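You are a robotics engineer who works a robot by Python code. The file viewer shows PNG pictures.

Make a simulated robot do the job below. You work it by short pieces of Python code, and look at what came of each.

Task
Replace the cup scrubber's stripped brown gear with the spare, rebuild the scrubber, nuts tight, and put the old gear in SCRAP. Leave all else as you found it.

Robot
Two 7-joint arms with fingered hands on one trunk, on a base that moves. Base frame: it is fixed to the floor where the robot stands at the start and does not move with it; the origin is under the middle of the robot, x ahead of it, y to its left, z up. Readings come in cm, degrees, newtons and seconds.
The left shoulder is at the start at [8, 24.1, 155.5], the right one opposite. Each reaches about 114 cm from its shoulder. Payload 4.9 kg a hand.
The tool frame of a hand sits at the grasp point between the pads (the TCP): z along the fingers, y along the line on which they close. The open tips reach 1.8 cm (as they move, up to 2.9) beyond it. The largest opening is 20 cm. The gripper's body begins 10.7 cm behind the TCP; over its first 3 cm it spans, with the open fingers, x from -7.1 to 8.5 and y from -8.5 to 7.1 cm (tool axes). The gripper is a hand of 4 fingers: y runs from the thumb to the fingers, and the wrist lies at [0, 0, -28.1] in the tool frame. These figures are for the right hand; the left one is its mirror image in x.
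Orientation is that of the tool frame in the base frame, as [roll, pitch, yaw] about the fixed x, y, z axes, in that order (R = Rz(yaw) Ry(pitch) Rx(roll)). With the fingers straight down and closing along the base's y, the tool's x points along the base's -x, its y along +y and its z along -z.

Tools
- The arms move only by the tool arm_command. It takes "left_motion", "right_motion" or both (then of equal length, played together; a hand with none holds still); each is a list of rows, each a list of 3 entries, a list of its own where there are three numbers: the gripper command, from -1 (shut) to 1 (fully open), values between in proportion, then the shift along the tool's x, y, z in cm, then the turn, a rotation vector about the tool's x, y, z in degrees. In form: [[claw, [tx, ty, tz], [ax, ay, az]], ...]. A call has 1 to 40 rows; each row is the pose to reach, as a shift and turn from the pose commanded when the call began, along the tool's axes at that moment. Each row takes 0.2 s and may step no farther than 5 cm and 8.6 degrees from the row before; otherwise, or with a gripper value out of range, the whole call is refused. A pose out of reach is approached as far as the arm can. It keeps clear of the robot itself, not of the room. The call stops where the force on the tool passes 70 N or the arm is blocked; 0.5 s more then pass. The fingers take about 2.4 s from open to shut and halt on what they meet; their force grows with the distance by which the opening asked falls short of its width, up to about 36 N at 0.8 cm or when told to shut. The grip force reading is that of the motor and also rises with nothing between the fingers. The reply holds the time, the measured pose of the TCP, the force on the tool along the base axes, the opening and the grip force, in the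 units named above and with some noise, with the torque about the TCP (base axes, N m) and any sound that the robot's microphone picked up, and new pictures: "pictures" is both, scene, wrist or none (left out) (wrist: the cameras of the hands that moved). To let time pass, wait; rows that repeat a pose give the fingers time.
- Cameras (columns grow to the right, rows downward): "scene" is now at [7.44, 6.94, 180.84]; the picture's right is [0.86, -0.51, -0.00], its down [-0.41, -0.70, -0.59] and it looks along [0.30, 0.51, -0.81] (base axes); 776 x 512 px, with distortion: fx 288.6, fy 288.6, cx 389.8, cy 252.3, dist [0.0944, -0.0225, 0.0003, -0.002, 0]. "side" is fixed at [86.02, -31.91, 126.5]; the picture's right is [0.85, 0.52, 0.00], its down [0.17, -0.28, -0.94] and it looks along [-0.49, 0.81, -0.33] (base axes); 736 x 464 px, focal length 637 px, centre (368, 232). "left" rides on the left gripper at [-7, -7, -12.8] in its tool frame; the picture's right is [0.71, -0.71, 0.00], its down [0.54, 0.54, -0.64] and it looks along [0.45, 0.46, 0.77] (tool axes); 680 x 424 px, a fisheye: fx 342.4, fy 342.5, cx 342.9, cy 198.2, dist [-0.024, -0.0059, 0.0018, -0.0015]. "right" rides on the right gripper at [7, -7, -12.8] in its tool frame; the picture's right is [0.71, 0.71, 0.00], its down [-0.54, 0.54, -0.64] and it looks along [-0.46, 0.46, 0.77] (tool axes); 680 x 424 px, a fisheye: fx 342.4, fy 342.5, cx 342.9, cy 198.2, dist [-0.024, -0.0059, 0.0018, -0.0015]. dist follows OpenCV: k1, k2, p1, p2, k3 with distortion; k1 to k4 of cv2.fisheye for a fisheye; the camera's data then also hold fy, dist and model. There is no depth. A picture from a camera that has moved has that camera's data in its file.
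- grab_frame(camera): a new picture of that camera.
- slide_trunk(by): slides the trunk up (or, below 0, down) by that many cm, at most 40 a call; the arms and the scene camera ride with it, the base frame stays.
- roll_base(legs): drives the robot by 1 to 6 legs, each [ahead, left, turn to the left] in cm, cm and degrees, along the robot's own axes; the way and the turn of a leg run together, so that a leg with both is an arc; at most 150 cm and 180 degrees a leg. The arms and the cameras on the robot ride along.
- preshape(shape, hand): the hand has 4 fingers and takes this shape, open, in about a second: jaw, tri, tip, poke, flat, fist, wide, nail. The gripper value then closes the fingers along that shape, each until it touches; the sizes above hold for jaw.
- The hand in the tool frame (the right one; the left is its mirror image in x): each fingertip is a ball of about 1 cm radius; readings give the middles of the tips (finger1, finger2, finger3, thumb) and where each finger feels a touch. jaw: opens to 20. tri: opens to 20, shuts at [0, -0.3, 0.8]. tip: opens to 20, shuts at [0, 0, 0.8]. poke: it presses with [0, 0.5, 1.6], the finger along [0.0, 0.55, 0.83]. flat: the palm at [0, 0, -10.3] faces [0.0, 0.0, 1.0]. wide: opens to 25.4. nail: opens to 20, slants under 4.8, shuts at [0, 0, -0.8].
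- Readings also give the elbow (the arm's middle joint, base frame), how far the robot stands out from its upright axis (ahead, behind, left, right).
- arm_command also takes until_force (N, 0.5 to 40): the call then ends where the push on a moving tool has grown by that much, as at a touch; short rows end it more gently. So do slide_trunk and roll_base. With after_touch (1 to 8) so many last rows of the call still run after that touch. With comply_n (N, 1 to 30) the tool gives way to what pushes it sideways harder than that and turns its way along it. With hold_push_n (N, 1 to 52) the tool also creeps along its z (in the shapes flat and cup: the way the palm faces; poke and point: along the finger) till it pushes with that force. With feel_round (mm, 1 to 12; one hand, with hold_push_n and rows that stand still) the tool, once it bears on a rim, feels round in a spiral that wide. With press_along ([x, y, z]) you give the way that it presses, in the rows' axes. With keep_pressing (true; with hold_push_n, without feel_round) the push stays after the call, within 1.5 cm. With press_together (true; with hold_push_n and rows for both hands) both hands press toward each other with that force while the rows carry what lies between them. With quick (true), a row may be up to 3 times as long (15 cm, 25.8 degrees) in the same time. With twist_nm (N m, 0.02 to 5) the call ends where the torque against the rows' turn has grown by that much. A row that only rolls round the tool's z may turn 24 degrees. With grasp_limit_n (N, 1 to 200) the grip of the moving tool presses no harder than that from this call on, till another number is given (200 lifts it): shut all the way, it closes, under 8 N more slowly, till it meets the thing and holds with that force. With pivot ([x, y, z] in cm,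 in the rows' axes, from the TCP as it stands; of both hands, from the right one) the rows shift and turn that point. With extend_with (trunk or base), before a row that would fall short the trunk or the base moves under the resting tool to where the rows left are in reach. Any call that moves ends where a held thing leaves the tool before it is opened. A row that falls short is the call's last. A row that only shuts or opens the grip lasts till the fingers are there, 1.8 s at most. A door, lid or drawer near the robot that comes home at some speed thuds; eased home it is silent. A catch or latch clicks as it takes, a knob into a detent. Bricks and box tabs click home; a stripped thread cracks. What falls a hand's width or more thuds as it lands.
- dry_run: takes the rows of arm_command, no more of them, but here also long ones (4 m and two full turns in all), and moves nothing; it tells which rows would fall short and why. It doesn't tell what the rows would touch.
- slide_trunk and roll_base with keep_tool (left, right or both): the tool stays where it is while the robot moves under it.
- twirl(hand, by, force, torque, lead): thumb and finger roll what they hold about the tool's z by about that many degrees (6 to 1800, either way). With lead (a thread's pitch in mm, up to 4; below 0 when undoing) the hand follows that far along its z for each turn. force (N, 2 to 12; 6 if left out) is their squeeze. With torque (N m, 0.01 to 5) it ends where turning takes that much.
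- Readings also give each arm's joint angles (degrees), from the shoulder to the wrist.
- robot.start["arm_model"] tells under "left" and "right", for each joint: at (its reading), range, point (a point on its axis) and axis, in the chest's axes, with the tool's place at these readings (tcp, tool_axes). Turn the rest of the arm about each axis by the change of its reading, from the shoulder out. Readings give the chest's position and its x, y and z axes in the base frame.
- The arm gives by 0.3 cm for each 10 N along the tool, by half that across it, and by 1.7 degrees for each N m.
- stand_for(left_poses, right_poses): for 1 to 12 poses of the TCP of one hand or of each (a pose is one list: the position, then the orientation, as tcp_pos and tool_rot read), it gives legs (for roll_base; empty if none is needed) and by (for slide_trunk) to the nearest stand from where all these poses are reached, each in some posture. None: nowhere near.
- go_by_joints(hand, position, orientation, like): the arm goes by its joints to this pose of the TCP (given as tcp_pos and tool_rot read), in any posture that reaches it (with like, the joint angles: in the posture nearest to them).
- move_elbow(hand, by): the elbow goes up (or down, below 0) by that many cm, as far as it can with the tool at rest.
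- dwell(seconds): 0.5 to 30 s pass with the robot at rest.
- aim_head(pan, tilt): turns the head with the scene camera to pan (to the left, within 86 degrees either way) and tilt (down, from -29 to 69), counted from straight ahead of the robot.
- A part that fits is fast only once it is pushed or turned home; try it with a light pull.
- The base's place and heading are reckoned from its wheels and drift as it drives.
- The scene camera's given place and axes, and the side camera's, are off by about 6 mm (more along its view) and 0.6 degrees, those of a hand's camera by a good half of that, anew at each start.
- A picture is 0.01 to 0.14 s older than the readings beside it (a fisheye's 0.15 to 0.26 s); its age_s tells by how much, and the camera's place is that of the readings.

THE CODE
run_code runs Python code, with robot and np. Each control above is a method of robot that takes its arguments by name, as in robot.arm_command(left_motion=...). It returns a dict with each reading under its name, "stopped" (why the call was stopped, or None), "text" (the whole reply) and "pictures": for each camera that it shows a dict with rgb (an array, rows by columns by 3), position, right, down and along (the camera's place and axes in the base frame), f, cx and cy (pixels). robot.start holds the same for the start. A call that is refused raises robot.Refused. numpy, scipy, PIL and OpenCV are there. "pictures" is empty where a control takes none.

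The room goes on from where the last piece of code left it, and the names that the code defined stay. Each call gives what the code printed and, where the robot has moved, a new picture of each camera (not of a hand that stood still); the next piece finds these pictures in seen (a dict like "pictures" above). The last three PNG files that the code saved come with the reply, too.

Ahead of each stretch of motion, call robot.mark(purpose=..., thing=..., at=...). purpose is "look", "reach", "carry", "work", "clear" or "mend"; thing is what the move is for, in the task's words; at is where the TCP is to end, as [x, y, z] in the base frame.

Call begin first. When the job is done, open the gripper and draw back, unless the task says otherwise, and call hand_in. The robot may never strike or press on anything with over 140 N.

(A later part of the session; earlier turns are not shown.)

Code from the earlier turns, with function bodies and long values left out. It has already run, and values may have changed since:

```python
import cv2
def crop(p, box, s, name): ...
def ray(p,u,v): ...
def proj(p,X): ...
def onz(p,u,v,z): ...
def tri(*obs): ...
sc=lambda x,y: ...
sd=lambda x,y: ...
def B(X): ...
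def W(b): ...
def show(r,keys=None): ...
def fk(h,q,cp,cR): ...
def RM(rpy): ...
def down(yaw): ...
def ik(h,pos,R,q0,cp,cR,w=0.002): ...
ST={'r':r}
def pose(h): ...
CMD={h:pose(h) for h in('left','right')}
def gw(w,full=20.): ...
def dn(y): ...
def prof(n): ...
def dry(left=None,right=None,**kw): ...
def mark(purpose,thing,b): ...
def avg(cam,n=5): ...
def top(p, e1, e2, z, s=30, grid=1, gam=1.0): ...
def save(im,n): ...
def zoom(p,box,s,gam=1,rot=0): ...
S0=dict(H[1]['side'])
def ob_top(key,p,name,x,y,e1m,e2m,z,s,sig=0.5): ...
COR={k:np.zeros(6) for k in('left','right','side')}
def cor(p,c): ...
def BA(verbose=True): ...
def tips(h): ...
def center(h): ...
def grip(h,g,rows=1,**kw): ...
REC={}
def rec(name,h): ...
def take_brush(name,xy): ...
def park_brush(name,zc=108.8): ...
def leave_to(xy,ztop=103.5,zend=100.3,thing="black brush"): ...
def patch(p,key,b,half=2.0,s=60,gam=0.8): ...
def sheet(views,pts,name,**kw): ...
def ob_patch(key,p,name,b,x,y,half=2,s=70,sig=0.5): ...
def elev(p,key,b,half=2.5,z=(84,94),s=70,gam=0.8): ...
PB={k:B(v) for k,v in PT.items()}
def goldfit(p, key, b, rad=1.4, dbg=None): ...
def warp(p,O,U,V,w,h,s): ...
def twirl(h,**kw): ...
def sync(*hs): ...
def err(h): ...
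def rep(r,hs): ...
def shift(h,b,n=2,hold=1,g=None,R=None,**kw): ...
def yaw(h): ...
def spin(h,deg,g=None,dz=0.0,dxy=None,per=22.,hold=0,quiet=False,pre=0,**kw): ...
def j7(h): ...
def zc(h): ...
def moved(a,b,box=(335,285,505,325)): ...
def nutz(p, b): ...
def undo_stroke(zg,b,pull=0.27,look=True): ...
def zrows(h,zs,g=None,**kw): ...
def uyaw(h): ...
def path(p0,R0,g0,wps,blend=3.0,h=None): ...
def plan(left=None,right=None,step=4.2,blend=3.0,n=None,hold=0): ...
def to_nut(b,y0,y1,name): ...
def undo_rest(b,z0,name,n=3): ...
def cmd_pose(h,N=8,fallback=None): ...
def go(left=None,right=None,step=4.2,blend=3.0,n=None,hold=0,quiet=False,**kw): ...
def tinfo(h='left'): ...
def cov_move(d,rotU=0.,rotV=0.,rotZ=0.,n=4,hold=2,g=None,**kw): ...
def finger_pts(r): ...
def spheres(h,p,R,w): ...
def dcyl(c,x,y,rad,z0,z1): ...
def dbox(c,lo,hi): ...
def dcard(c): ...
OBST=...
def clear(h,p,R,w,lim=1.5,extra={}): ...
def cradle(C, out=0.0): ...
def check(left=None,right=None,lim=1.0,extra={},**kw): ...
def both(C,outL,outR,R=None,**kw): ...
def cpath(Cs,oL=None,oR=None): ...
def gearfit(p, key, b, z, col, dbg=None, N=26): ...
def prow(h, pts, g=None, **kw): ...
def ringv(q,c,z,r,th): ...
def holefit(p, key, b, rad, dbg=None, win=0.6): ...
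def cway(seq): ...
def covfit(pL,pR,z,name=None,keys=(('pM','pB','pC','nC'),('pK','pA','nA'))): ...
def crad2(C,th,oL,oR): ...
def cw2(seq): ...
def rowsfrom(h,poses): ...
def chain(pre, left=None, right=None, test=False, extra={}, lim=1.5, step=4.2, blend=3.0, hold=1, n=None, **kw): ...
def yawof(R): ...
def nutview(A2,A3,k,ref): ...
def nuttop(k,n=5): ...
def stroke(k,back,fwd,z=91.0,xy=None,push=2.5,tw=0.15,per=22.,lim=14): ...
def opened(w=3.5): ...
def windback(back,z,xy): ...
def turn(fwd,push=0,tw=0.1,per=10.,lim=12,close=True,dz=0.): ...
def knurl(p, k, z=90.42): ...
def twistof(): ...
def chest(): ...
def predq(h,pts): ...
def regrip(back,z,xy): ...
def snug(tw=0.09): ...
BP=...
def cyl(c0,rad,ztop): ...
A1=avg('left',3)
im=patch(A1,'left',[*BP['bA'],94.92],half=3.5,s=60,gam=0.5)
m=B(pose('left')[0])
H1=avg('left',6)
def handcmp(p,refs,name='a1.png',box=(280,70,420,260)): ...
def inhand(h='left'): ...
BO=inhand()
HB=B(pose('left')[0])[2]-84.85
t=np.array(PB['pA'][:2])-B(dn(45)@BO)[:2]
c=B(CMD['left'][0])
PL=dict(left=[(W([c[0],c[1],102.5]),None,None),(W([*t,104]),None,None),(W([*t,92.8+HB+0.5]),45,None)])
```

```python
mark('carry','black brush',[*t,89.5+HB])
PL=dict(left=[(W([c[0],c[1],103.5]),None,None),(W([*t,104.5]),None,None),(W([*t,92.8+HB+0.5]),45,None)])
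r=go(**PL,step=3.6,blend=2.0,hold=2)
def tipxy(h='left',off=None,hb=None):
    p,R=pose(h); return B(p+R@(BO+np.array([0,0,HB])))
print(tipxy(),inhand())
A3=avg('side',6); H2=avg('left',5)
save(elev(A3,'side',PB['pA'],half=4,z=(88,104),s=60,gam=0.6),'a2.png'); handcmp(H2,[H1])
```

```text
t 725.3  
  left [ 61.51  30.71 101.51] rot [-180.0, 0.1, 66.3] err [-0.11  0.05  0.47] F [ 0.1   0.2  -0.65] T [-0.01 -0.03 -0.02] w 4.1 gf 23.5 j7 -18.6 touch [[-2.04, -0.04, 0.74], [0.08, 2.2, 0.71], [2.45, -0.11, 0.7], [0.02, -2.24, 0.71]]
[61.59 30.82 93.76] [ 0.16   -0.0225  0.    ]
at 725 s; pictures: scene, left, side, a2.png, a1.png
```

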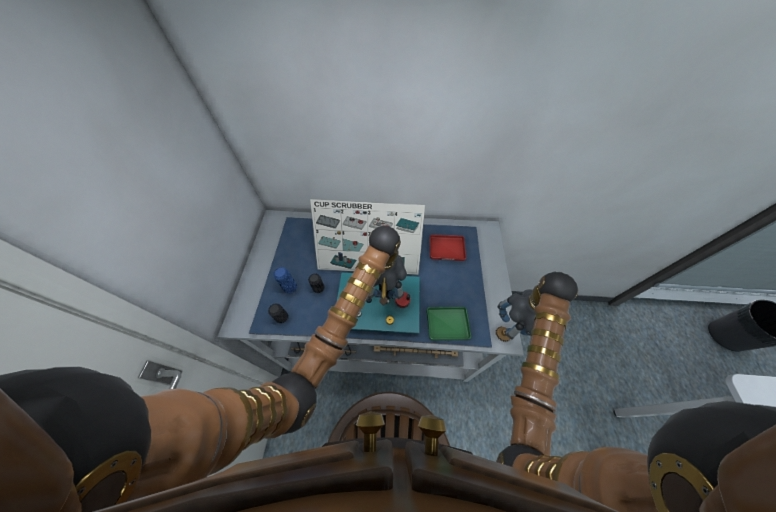

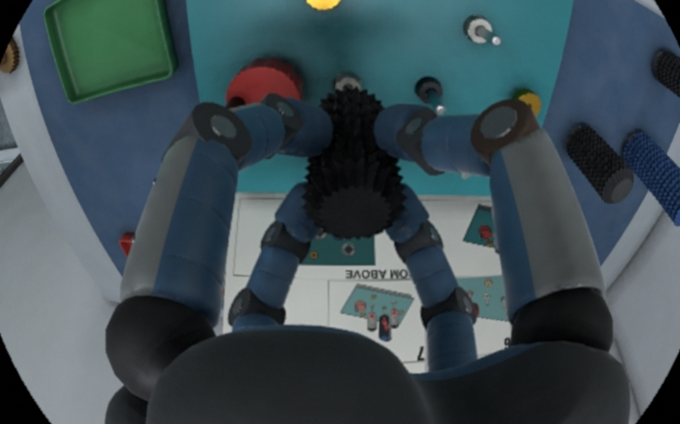

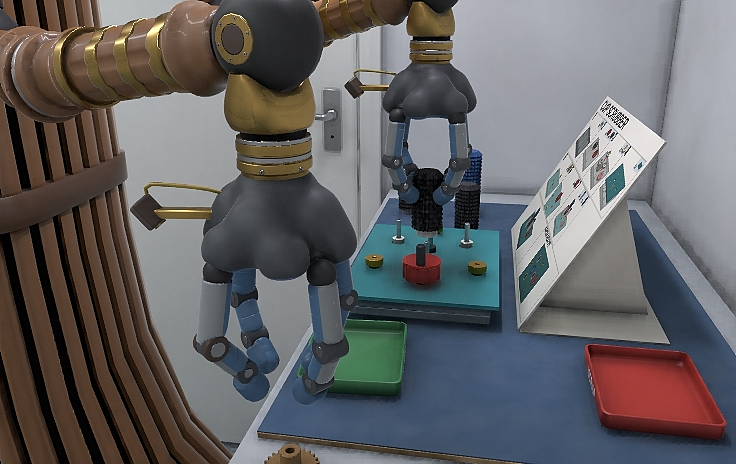

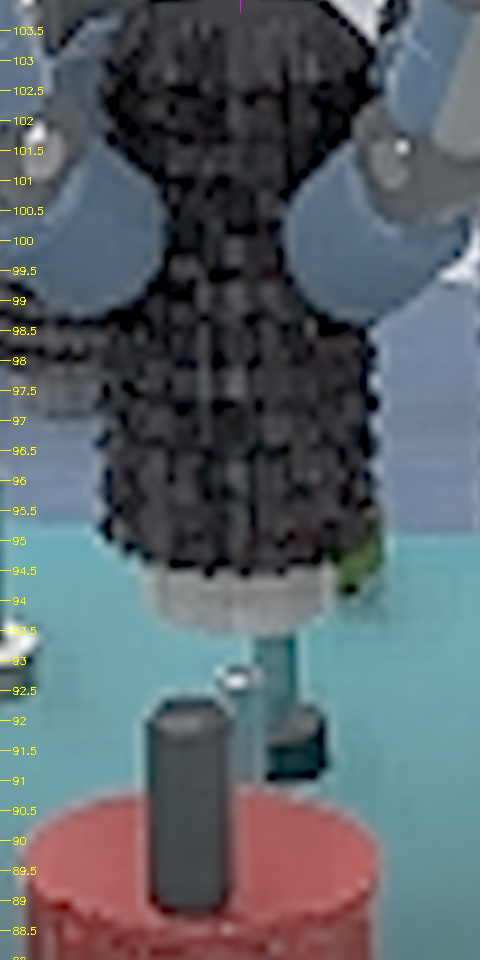

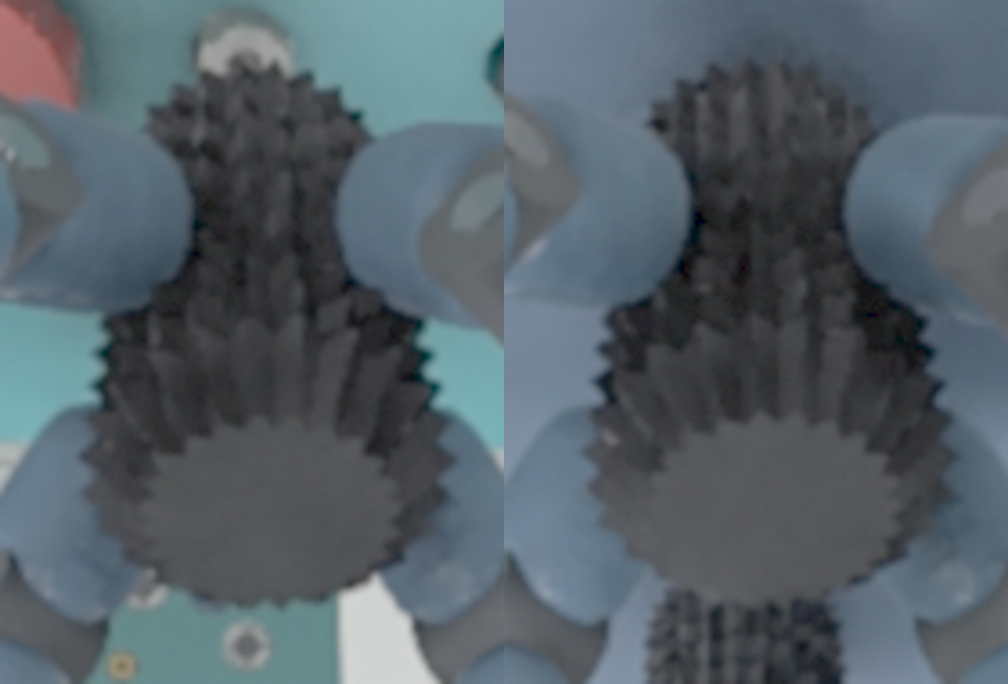

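```python
def overlay(p,k,rad=2.25,hb=None,top_=10.06,name='a1.png',box=(280,55,420,260),s=5):
    q=cor(p,COR['left']); im=np.ascontiguousarray(zoom(p,box,s,0.45)); pp,R=pose('left'); th=np.linspace(0,2*np.pi,60)
    def draw(X,col):
        uv=(proj(q,X)-np.array(box[:2])+0.5)*s; cv2.polylines(im,[np.round(uv*8).astype(np.int32)],True,col,1,cv2.LINE_AA,3)
    for z,r_ in((88.75,1.0),(89.5,1.0)): draw([W([PB[k][0]+r_*np.cos(a),PB[k][1]+r_*np.sin(a),z]) for a in th],(255,0,255))
    for z,r_ in((HB-1.4,rad),(HB-top_,rad*0.68)): draw([pp+R@(BO+np.array([r_*np.cos(a),r_*np.sin(a),z])) for a in th],(255,255,0))
    return im
save(overlay(H2,'pA'),'a1.png')
save(np.hstack([patch(H2,'left',[*PB[k][:2],z],half=2.2,s=70,gam=0.6) for k,z in(('pA',89.5),('pM',89.5),('pC',89.5),('pM',92.8))]),'a2.png')
```

```text
at 725 s; pictures: a1.png, a2.png
```

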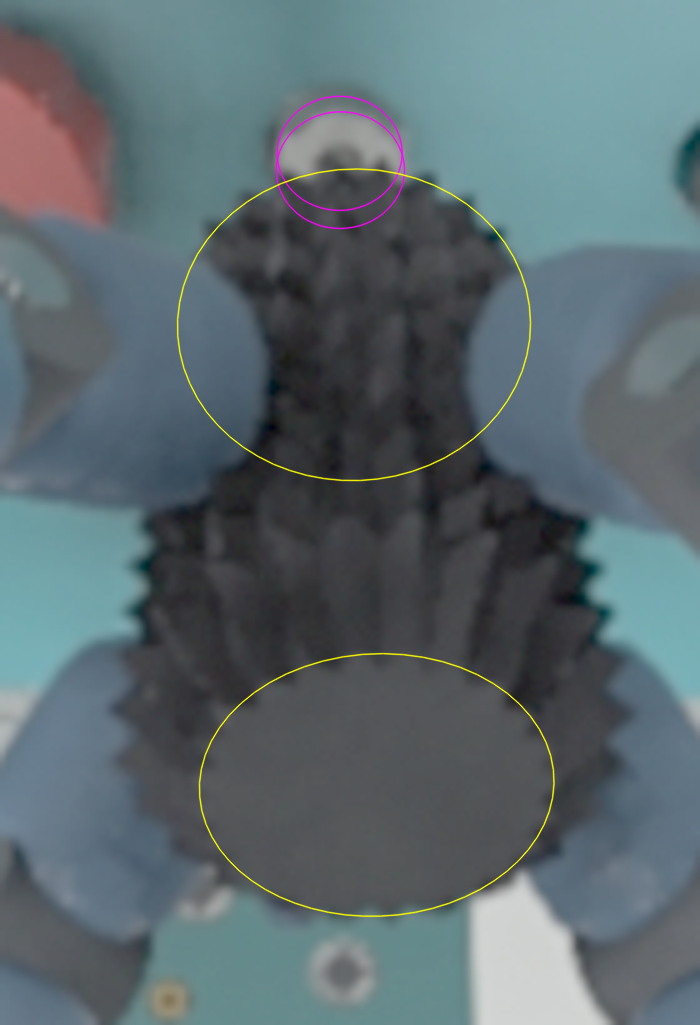

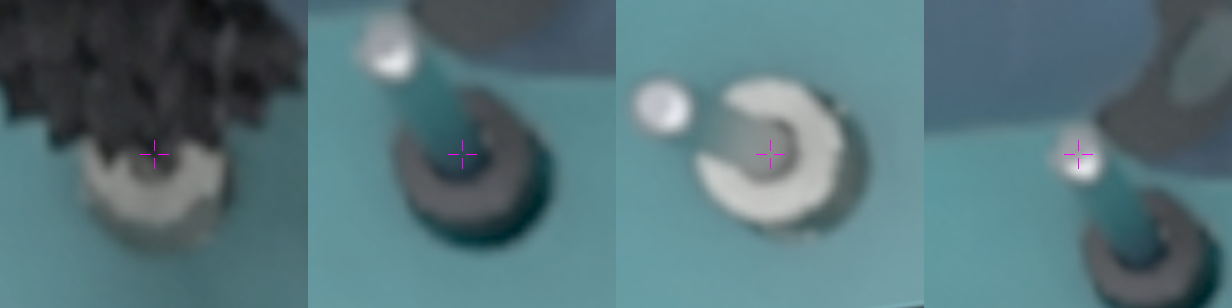

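```python
r=prow('left',[(0,-0.1,-z) for z in (0.1,0.3,0.5,0.7,0.95,1.3,1.8,2.3,2.8,3.2,3.5,3.7,3.9,4.1,4.3)],until_force=4)
print(tipxy(),inhand())
A3=avg('side',6); H2=avg('left',5)
save(np.hstack([elev(p,'side',PB['pA'],half=4,z=(88,104),s=60,gam=0.6) for p in (A3,S0)]),'a2.png'); save(overlay(H2,'pA'),'a1.png')
```

```text
t 729.0 STOP: stopped in row 15 (left hand): the force on the tool changed by as much as was asked; the commanded pose now l 
  left [61.53 30.56 96.98] rot [-180.0, 0.1, 66.2] err [-0.06  0.01 -0.06] F [-0.13  0.48 -0.8 ] T [-0.01 -0.01 -0.01] w 3.89 gf 20.7 j7 -18.5 touch [[-1.93, -0.14, 0.63], [0.09, 2.15, 0.69], [2.4, -0.07, 0.65], [-0.09, -2.32, 0.71]]
[61.61 30.67 89.23] [ 0.2075 -0.06    0.    ]
at 729 s; pictures: scene, left, side, a2.png, a1.png
```

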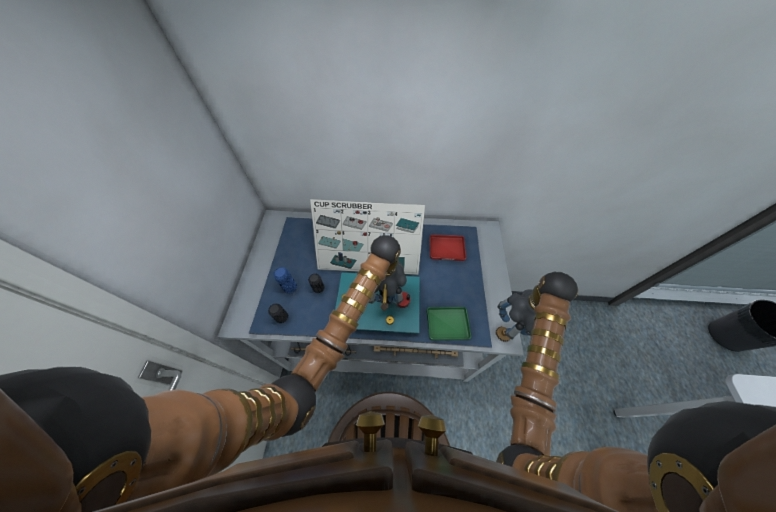

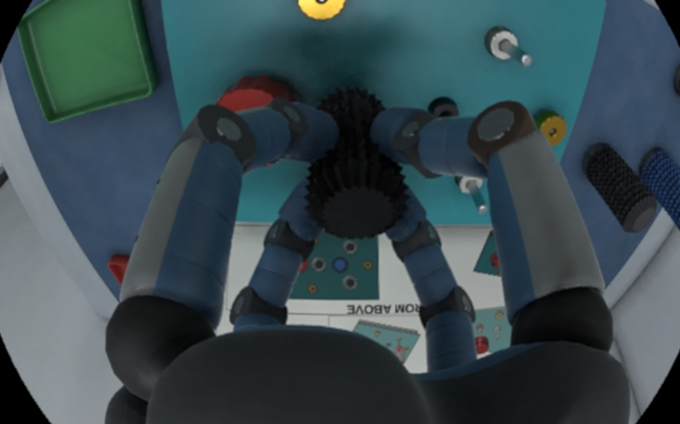

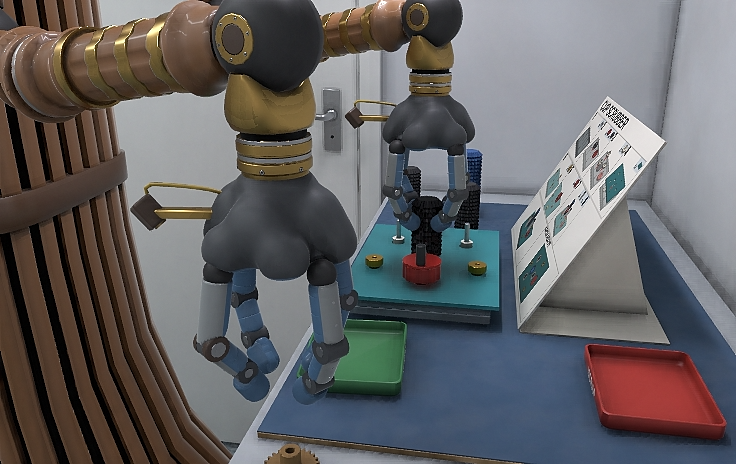

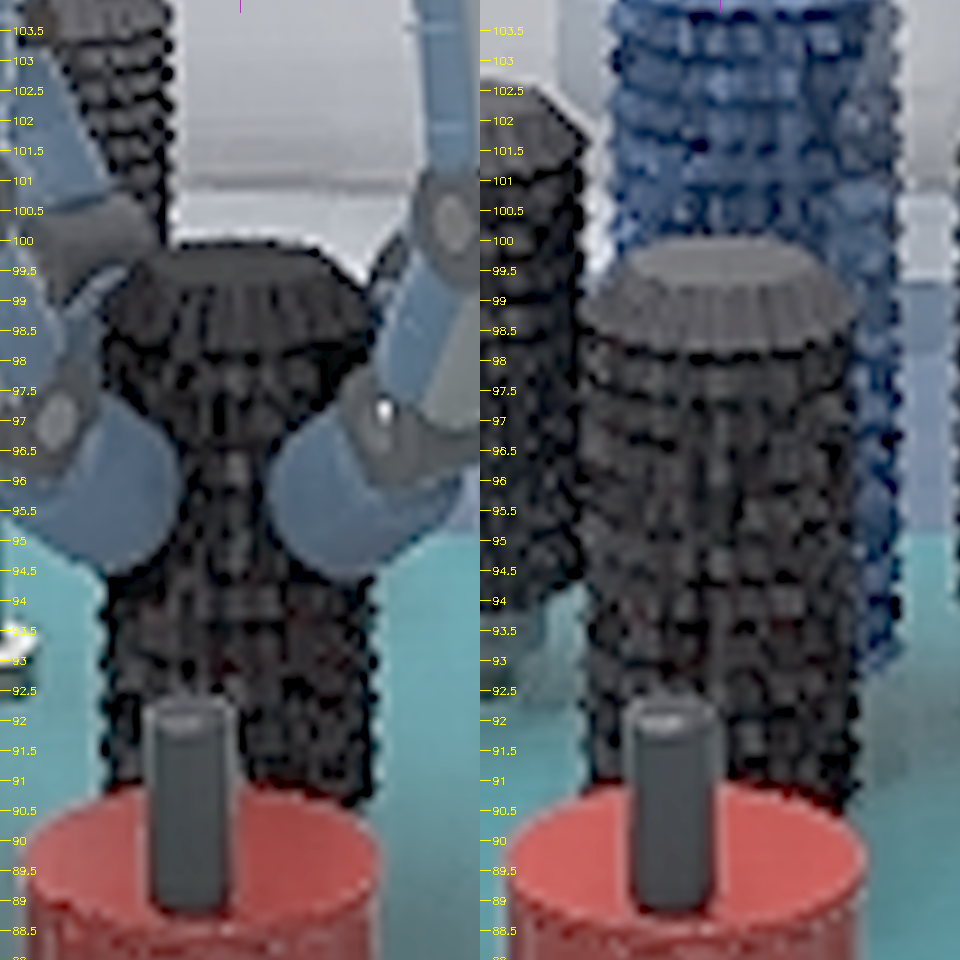

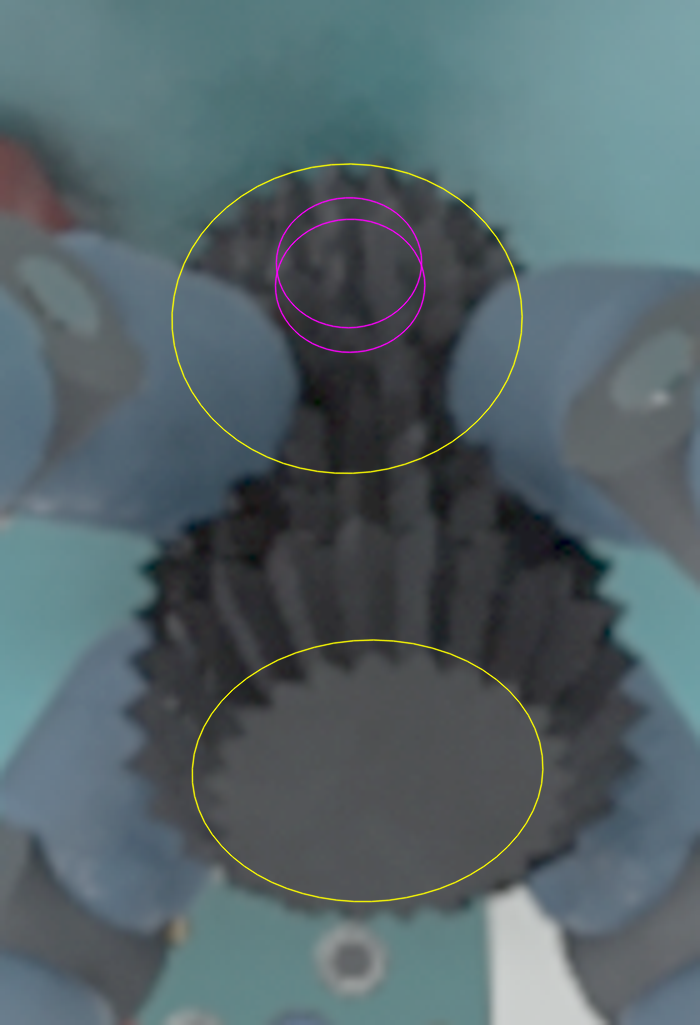

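```python
def presshome(F=12):
    r=prow('left',[(0,0,-z) for z in (0.2,0.4,0.6,0.8,1.0)],until_force=F); return r
mark('work','black brush',[61.55,30.6,96.9])
r=presshome(); 
A3=avg('side',5); save(np.hstack([elev(p,'side',PB['pA'],half=4,z=(94,102),s=80,gam=0.6) for p in (A3,S0)]),'a2.png')
mark('clear','black brush',[61.55,30.6,104])
r=grip('left',gw(7.5),rows=2)
OBST['hA']=cyl(PB['pA'],2.45,99.8)
c=B(CMD['left'][0])
PL=dict(left=[(W([c[0],c[1],105.5]),None,None),(W([*BP['bC'],103]),45,None),(W([*BP['bC'],92.5]),45,None)])
check(**PL,lim=2.5); dry(**PL)
```

```text
t 730.4 STOP: stopped in row 5 (left hand): the force on the tool changed by as much as was asked; the commanded pose now li 
  left [61.54 30.43 97.03] rot [-179.9, 0.1, 66.3] err [-0.05 -0.12  0.13] F [-1.05 -0.77 -0.2 ] T [0.06 0.03 0.01] w 3.95 gf 23.5 j7 -18.5 touch [[-2.05, -0.09, 0.55], [0.13, 2.18, 0.52], [2.42, -0.14, 0.62], [0.0, -2.26, 0.66]]
t 732.0  
  left [61.51 30.41 96.98] rot [-180.0, 0.1, 66.3] err [-0.08 -0.14  0.08] F [-0.07  0.24  0.77] T [0.02 0.   0.02] w 7.57 gf 0.1 j7 -18.5 touch None
  centre [ 0.03 -0.01  0.  ] [61.52 30.44 96.98] 7.36 7.36
18 rows; near: {('left', 'hA'): 1.13, ('left', 'bC'): 1.27} hand-hand 29.4
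18 rows; every row is in reach
left fingertips at the last pose, as now bent (base frame): [[24.2, 80.2, 91.7], [30.4, 82.6, 91.7], [28.0, 88.8, 91.7], [21.8, 86.4, 91.7]]
at 732 s; pictures: scene, left, side, a2.png
```

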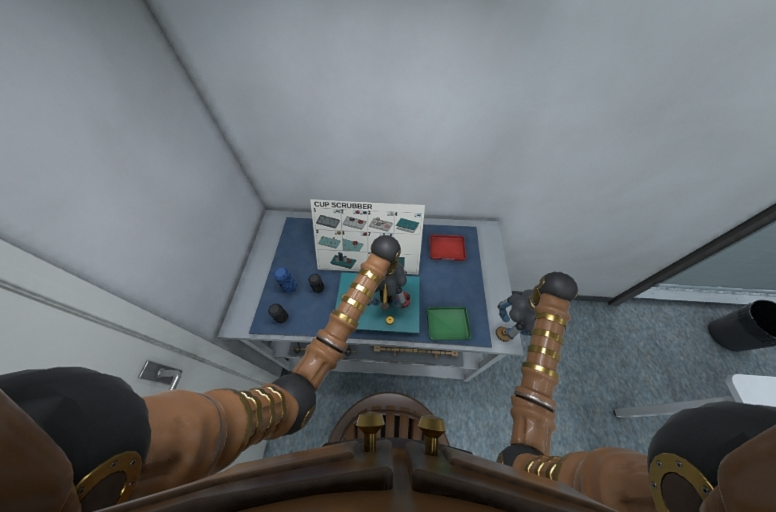

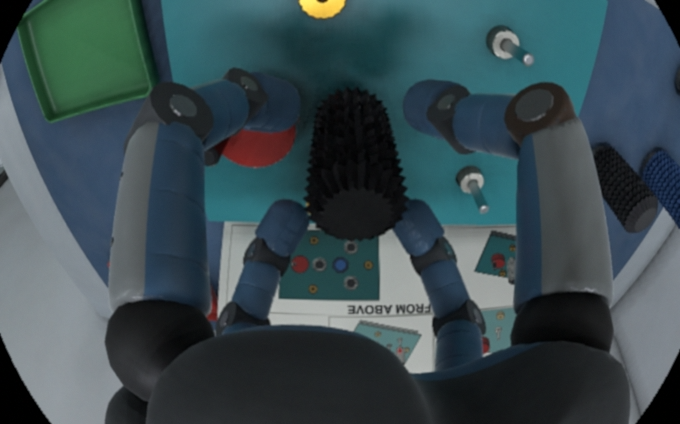

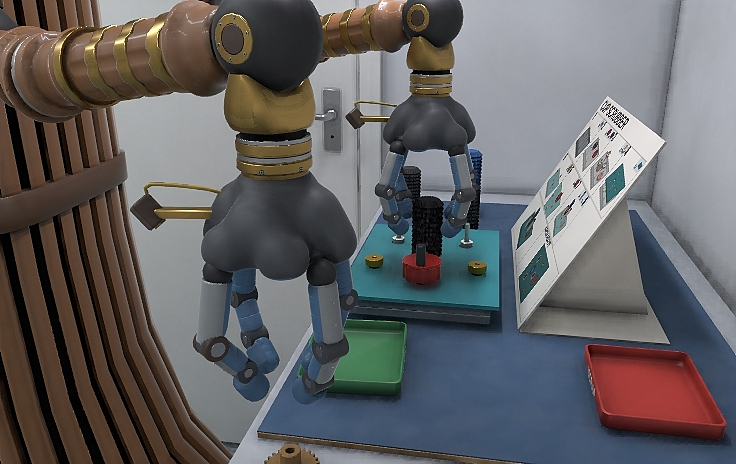

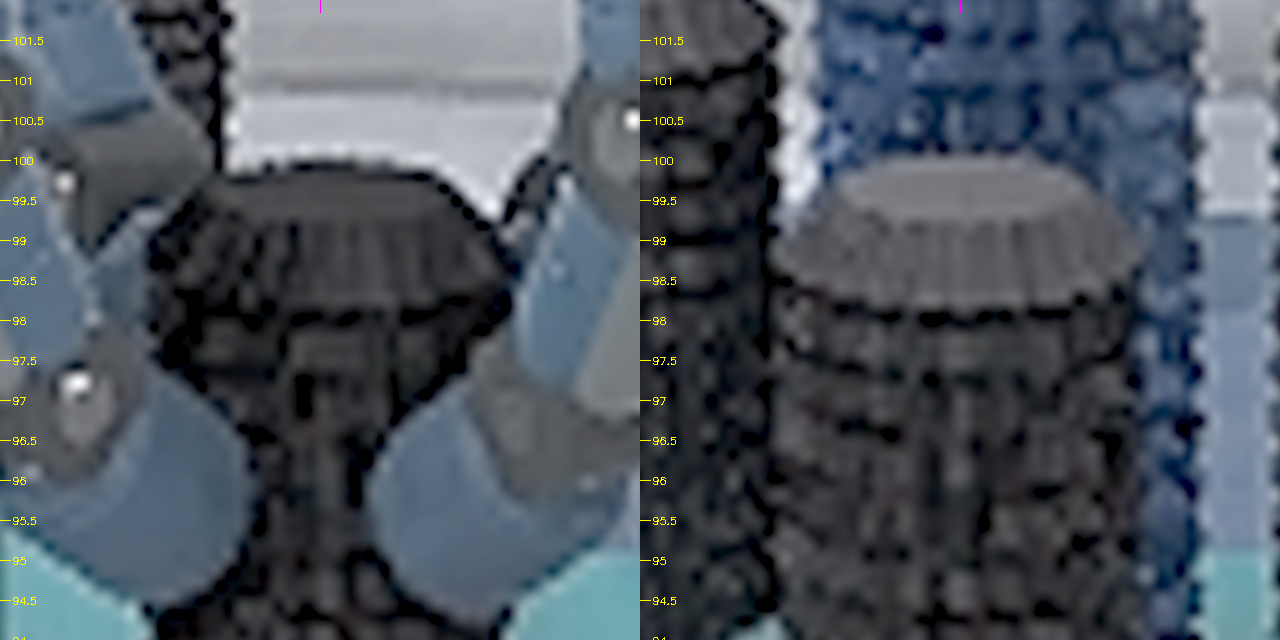

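```python
def fetch(k,z,PL,ztop=94.92):
    global BO,HB,H1
    mark('reach','blue brush' if k=='blue' else 'black brush',[*BP[k],z])
    r=go(**PL,hold=1,step=3.9)
    A1=avg('left',3); im=patch(A1,'left',[*BP[k],ztop],half=3.5,s=60,gam=0.5); cv2.circle(im,(210,210),int(60*1.55),(255,255,0),1); save(im,'a2.png')
    m=B(pose('left')[0]); print(m[:2]-BP[k])
    assert not r['stopped'] and np.hypot(*(m[:2]-BP[k]))<0.4 and not any(r.get('left_touch') or [])
    r=grip('left',-1,rows=2,grasp_limit_n=24); tinfo('left')
    BO=inhand(); HB=B(pose('left')[0])[2]-84.85; print(BO,HB)
    H1=avg('left',5); handcmp(H1,[A1]); del OBST[k]
fetch('bC',92.5,PL)
```

```text
t 736.2  
  left [55.15 69.26 92.55] rot [-180.0, 0.2, 66.2] err [0.14 0.04 0.05] F [ 0.85 -0.01  0.3 ] T [0.01 0.03 0.  ] w 7.58 gf 0.1 j7 -68.4 touch None
[0.14 0.04]
t 739.0  
  left [55.08 69.09 92.64] rot [-180.0, 0.2, 66.3] err [ 0.07 -0.13  0.14] F [ 0.01 -0.11  0.35] T [ 0.01 -0.01 -0.02] w 4.17 gf 24.2 j7 -68.2 touch [[-2.37, 0.0, 0.73], [0.05, 2.14, 0.79], [2.11, 0.1, 0.69], [-0.13, -2.34, 0.7]]
  centre [-0.06 -0.01  0.  ] [55.04 69.06 92.64] 3.83 3.73
  tips [[-2.97, 0.06, 0.68], [0.02, 2.86, 0.67], [2.86, 0.04, 0.64], [-0.04, -2.87, 0.66]]
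  touch world [[53.4, 67.41, 91.92], [56.63, 67.61, 91.85], [56.64, 70.51, 91.94], [53.33, 70.65, 91.94]]
[-0.0925 -0.0525  0.    ] 7.790000000000006
at 739 s; pictures: scene, left, side, a2.png, a1.png
```

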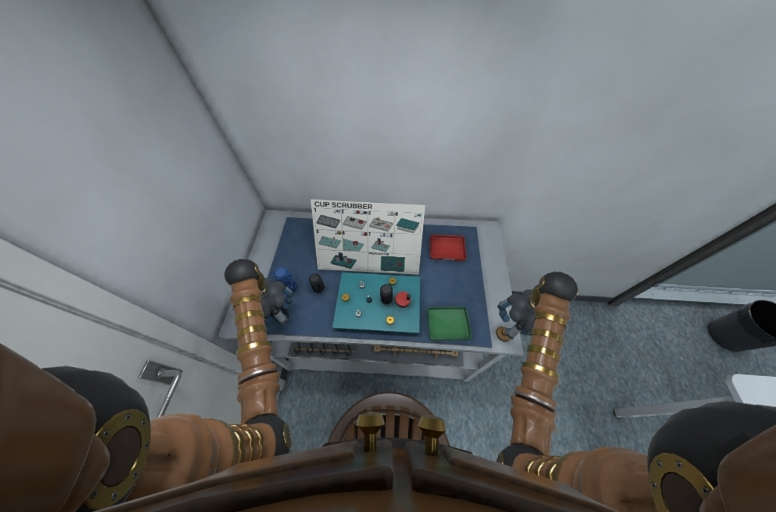

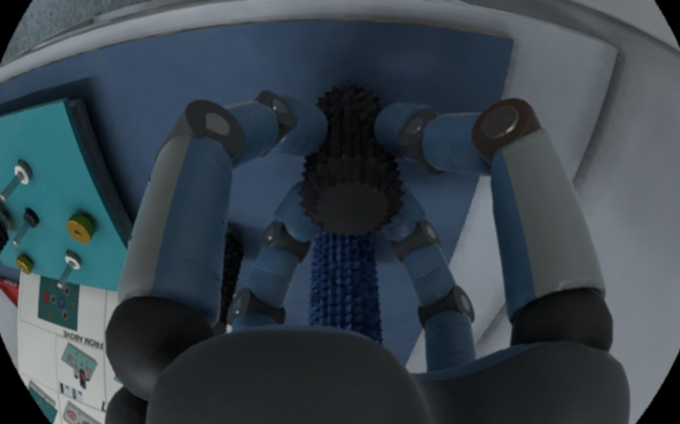

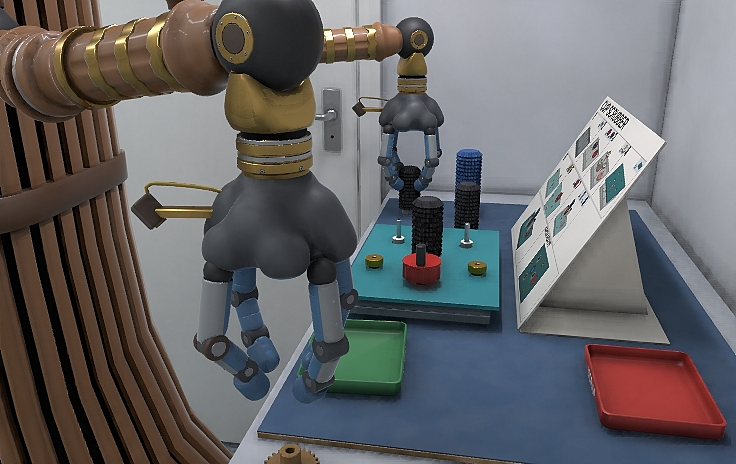

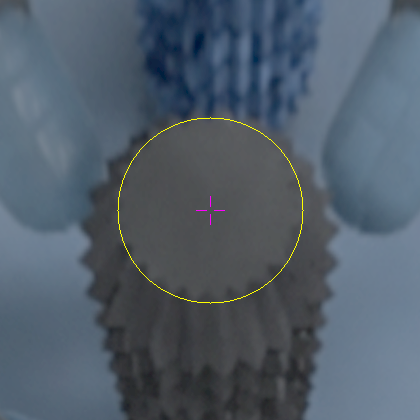

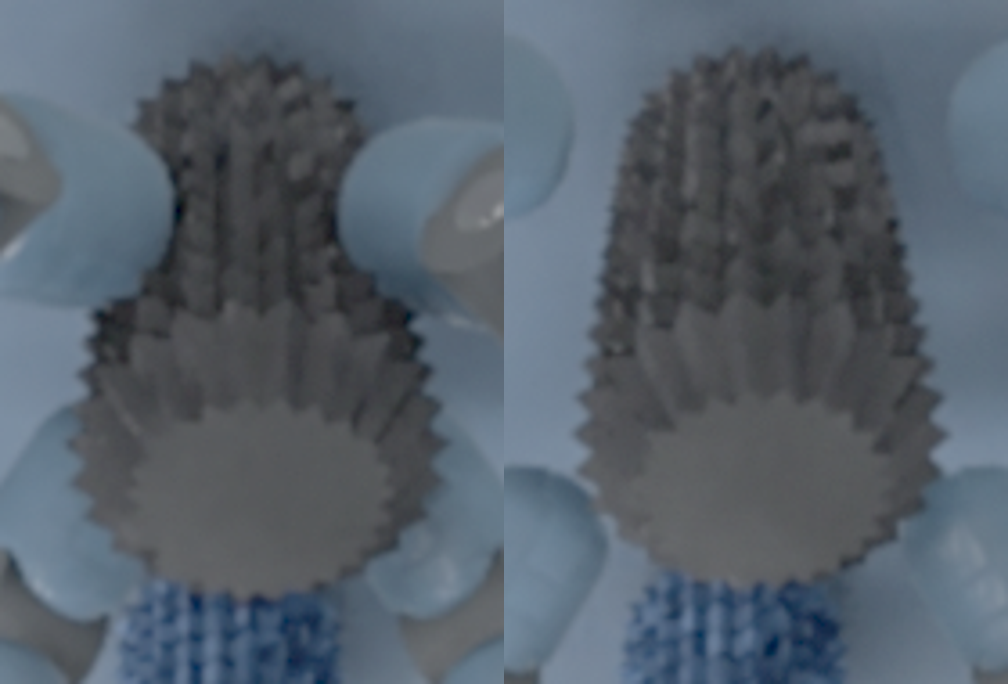

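```python
def bring(k,zc=103.5,name='black brush',via=[],top_=10.06,rad=2.25,**kw):
    global H2,A3
    t=np.array(PB[k][:2])-B(dn(45)@BO)[:2]; c=B(CMD['left'][0])
    mark('carry',name,[*t,89.5+HB])
    PL=dict(left=[(W([c[0],c[1],zc]),None,None)]+[(W(v),None,None) for v in via]+[(W([*t,zc+1]),None,None),(W([*t,92.8+HB+0.4]),45,None)])
    check(**PL,lim=2.5,step=3.6,blend=2.0); d=dry(**PL,step=3.6,blend=2.0)
    assert 'every row is in reach' in d['text']
    r=go(**PL,step=3.6,blend=2.0,hold=2,**kw)
    print('bottom',tipxy(),'pin',PB[k],inhand())
    A3=avg('side',6); H2=avg('left',5)
    save(elev(A3,'side',PB[k],half=4,z=(88,104),s=60,gam=0.6),'a2.png'); save(overlay(H2,k,rad=rad,top_=top_),'a1.png')
bring('pC',zc=102.5)
```

```text
15 rows; near: {} hand-hand 39.7
15 rows; every row is in reach
left fingertips at the last pose, as now bent (base frame): [[36.3, 55.7, 100.3], [40.1, 57.3, 100.3], [38.6, 61.0, 100.3], [34.9, 59.6, 100.3]]
t 742.9  
  left [ 56.28  40.67 101.02] rot [-180.0, 0.1, 66.3] err [ 0.07 -0.17  0.03] F [ 0.03  0.21 -0.66] T [-0.01  0.05  0.01] w 4.17 gf 23.5 j7 -30.4 touch [[-2.29, 0.01, 0.68], [-0.02, 2.18, 0.7], [2.08, -0.06, 0.72], [0.01, -2.35, 0.74]]
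bottom [56.16 40.63 93.23] pin [56.11 40.81 92.79] [-0.08  -0.045  0.   ]
at 743 s; pictures: scene, left, side, a2.png, a1.png
```

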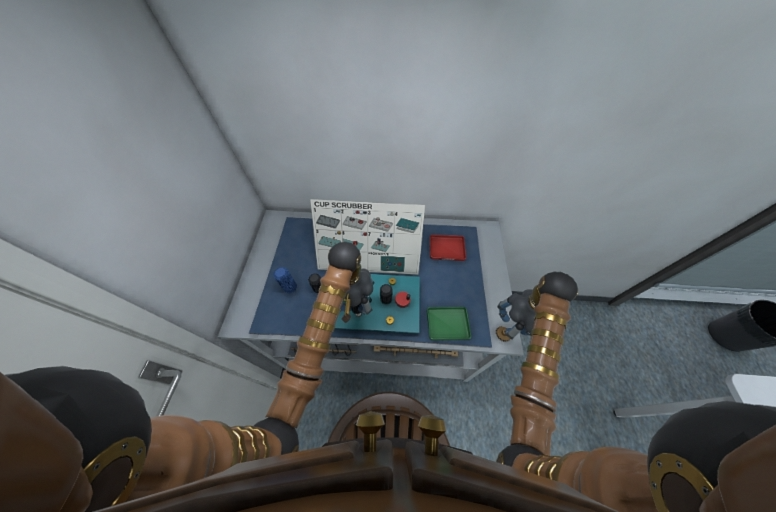

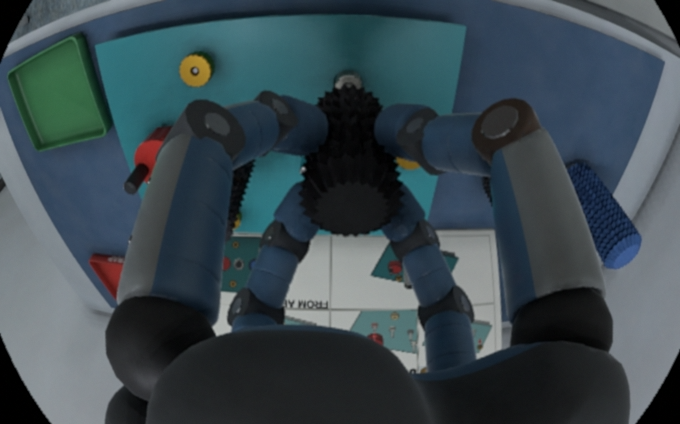

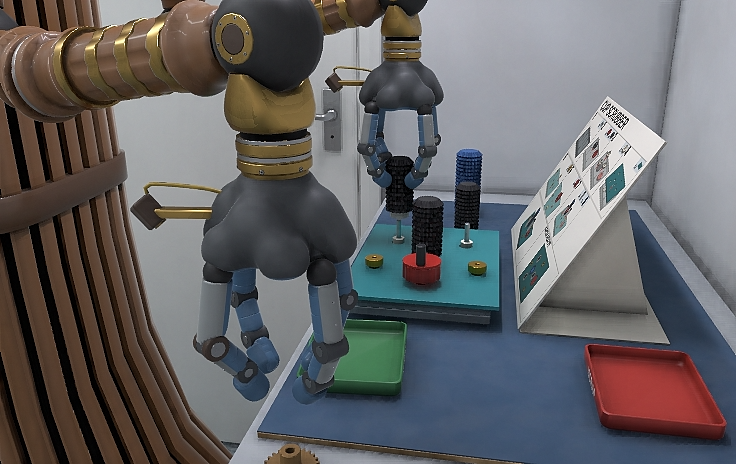

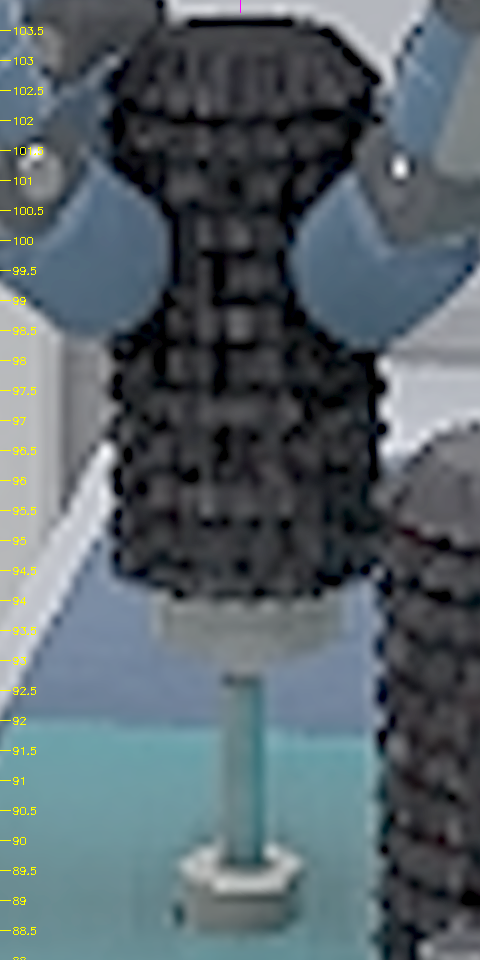

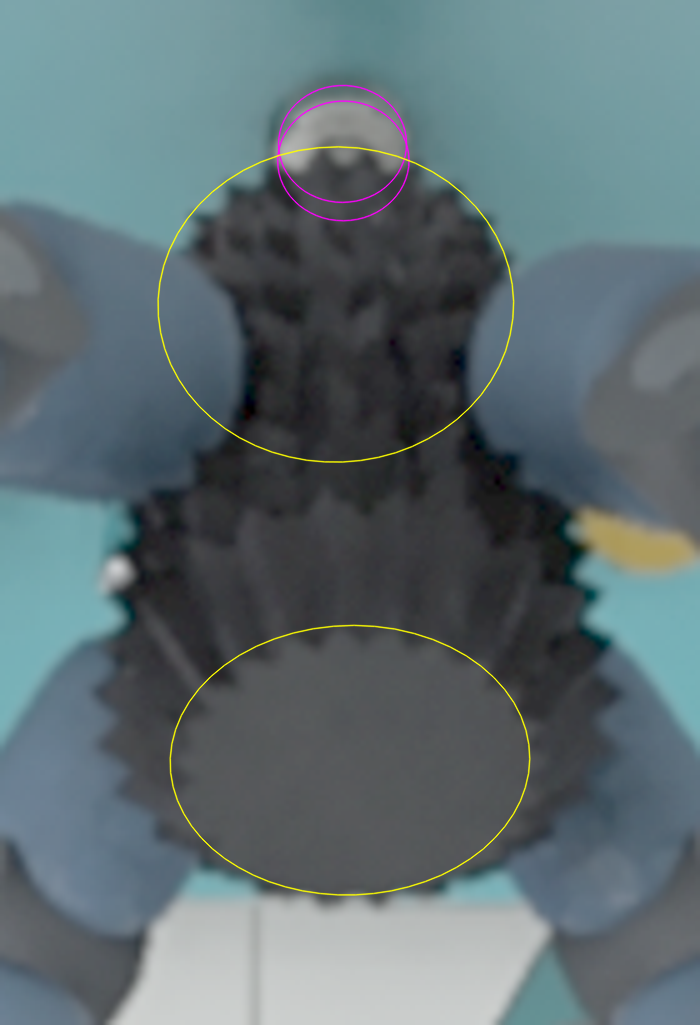

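```python
def lower(k,d,**kw):
    global A3,H2
    z0=B(pose('left')[0])[2]; L=z0-(89.5+HB-0.25)+0.35
    zs=[0.1,0.3,0.5,0.7,0.95,1.3,1.8,2.3,2.8]+list(np.arange(3.2,L+0.1,0.22))
    r=prow('left',[(d[0],d[1],-z) for z in zs],until_force=4)
    print('bottom',tipxy(),inhand())
    A3=avg('side',5); H2=avg('left',4)
    save(np.hstack([elev(p,'side',PB[k],half=4,z=(88,106),s=50,gam=0.6) for p in (A3,S0)]),'a2.png'); return r
r=lower('pC',(-0.08,0.0))
```

```text
t 746.6 STOP: stopped in row 15 (left hand): the force on the tool changed by as much as was asked; the commanded pose now l 
  left [56.07 40.81 97.09] rot [-180.0, 0.1, 66.3] err [-0.02 -0.06  0.09] F [-0.67  0.48  1.  ] T [ 0.03 -0.02  0.05] w 4.22 gf 23.7 j7 -30.6 touch [[-2.35, 0.08, 0.68], [0.07, 2.2, 0.63], [2.12, -0.01, 0.73], [0.02, -2.24, 0.75]]
bottom [55.96 40.77 89.3 ] [-0.1075 -0.0125  0.    ]
at 747 s; pictures: scene, left, side, a2.png
```

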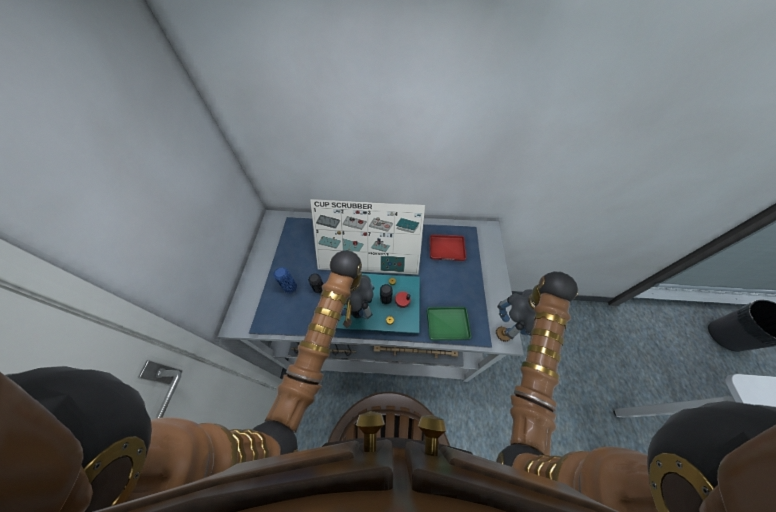

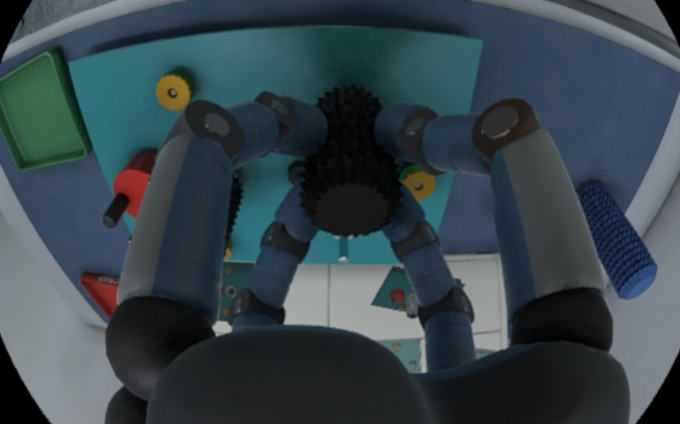

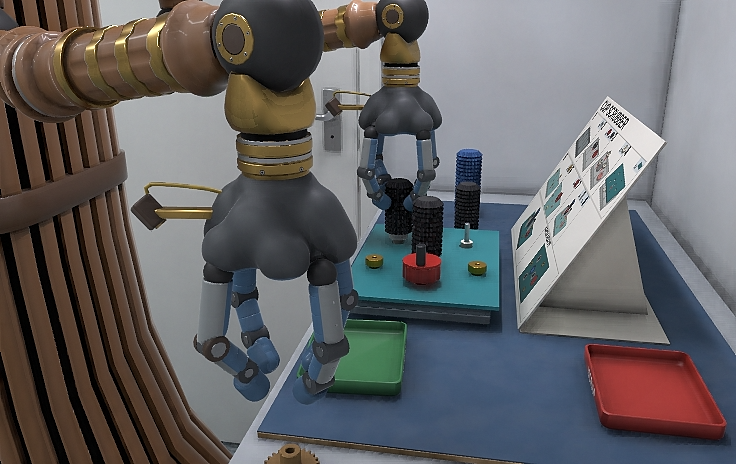

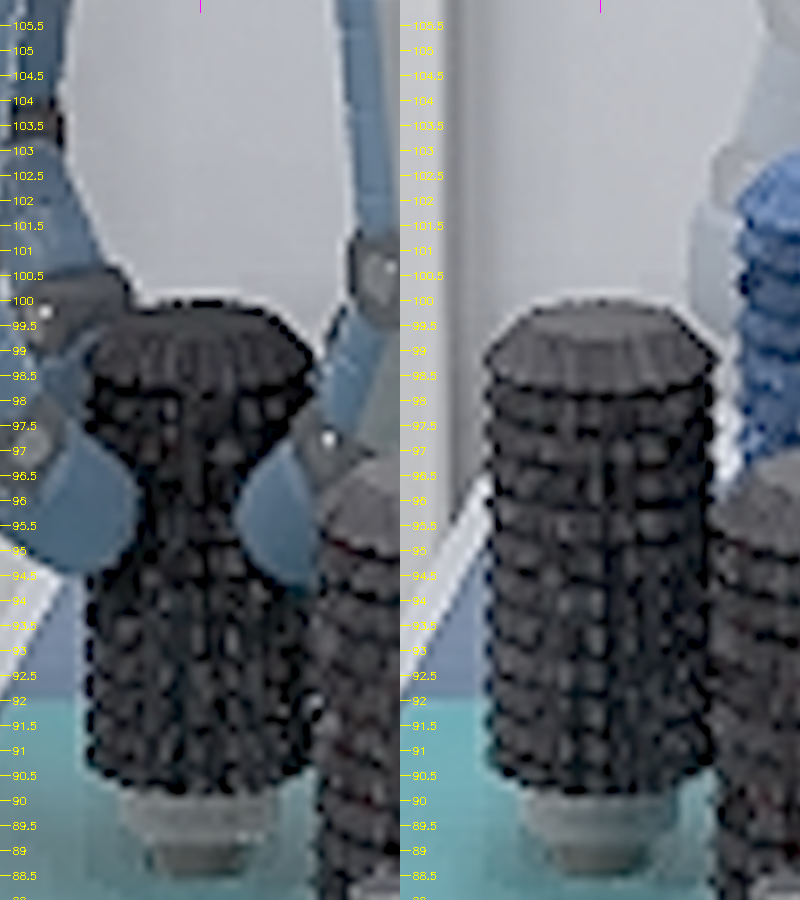

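```python
mark('work','black brush',[56.07,40.8,97.0])
r=presshome()
mark('clear','black brush',[56.07,40.8,105])
OBST['hC']=cyl(PB['pC'],2.45,99.8)
print(clear('left',*CMD['left'],7.5,2.0))
r=grip('left',gw(7.3),rows=2)
c=B(CMD['left'][0])
PL=dict(left=[(W([c[0],c[1],105.5]),None,None),(W([*BP['bB'],104]),45,None),(W([*BP['bB'],92.5]),45,None)])
check(**PL,lim=2.5); dry(**PL)
```

```text
t 747.8 STOP: stopped in row 4 (left hand): the force on the tool changed by as much as was asked; the commanded pose now li 
  left [56.13 40.81 97.06] rot [-180.0, 0.2, 66.2] err [ 0.05 -0.05  0.04] F [-0.51 -0.77  2.2 ] T [-0.    0.02  0.01] w 4.25 gf 24.0 j7 -30.7 touch [[-2.32, 0.1, 0.71], [0.03, 2.14, 0.7], [2.14, 0.07, 0.71], [0.06, -2.22, 0.75]]
{'hA': 1.16, 'hC': 1.21}
t 749.4  
  left [56.13 40.79 96.91] rot [-180.0, 0.1, 66.3] err [ 0.05 -0.08 -0.11] F [-0.33  0.04  1.28] T [ 0.01 -0.03  0.01] w 7.28 gf 0.0 j7 -30.7 touch None
  centre [0.04 0.05 0.  ] [56.19 40.78 96.91] 7.17 7.18
13 rows; near: {('left', 'hA'): 1.9, ('left', 'hC'): 1.12, ('left', 'bB'): 1.17} hand-hand 39.5
13 rows; every row is in reach
left fingertips at the last pose, as now bent (base frame): [[40.0, 74.1, 91.8], [46.0, 76.4, 91.8], [43.7, 82.5, 91.8], [37.6, 80.1, 91.8]]
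at 749 s; pictures: scene, left, side
```

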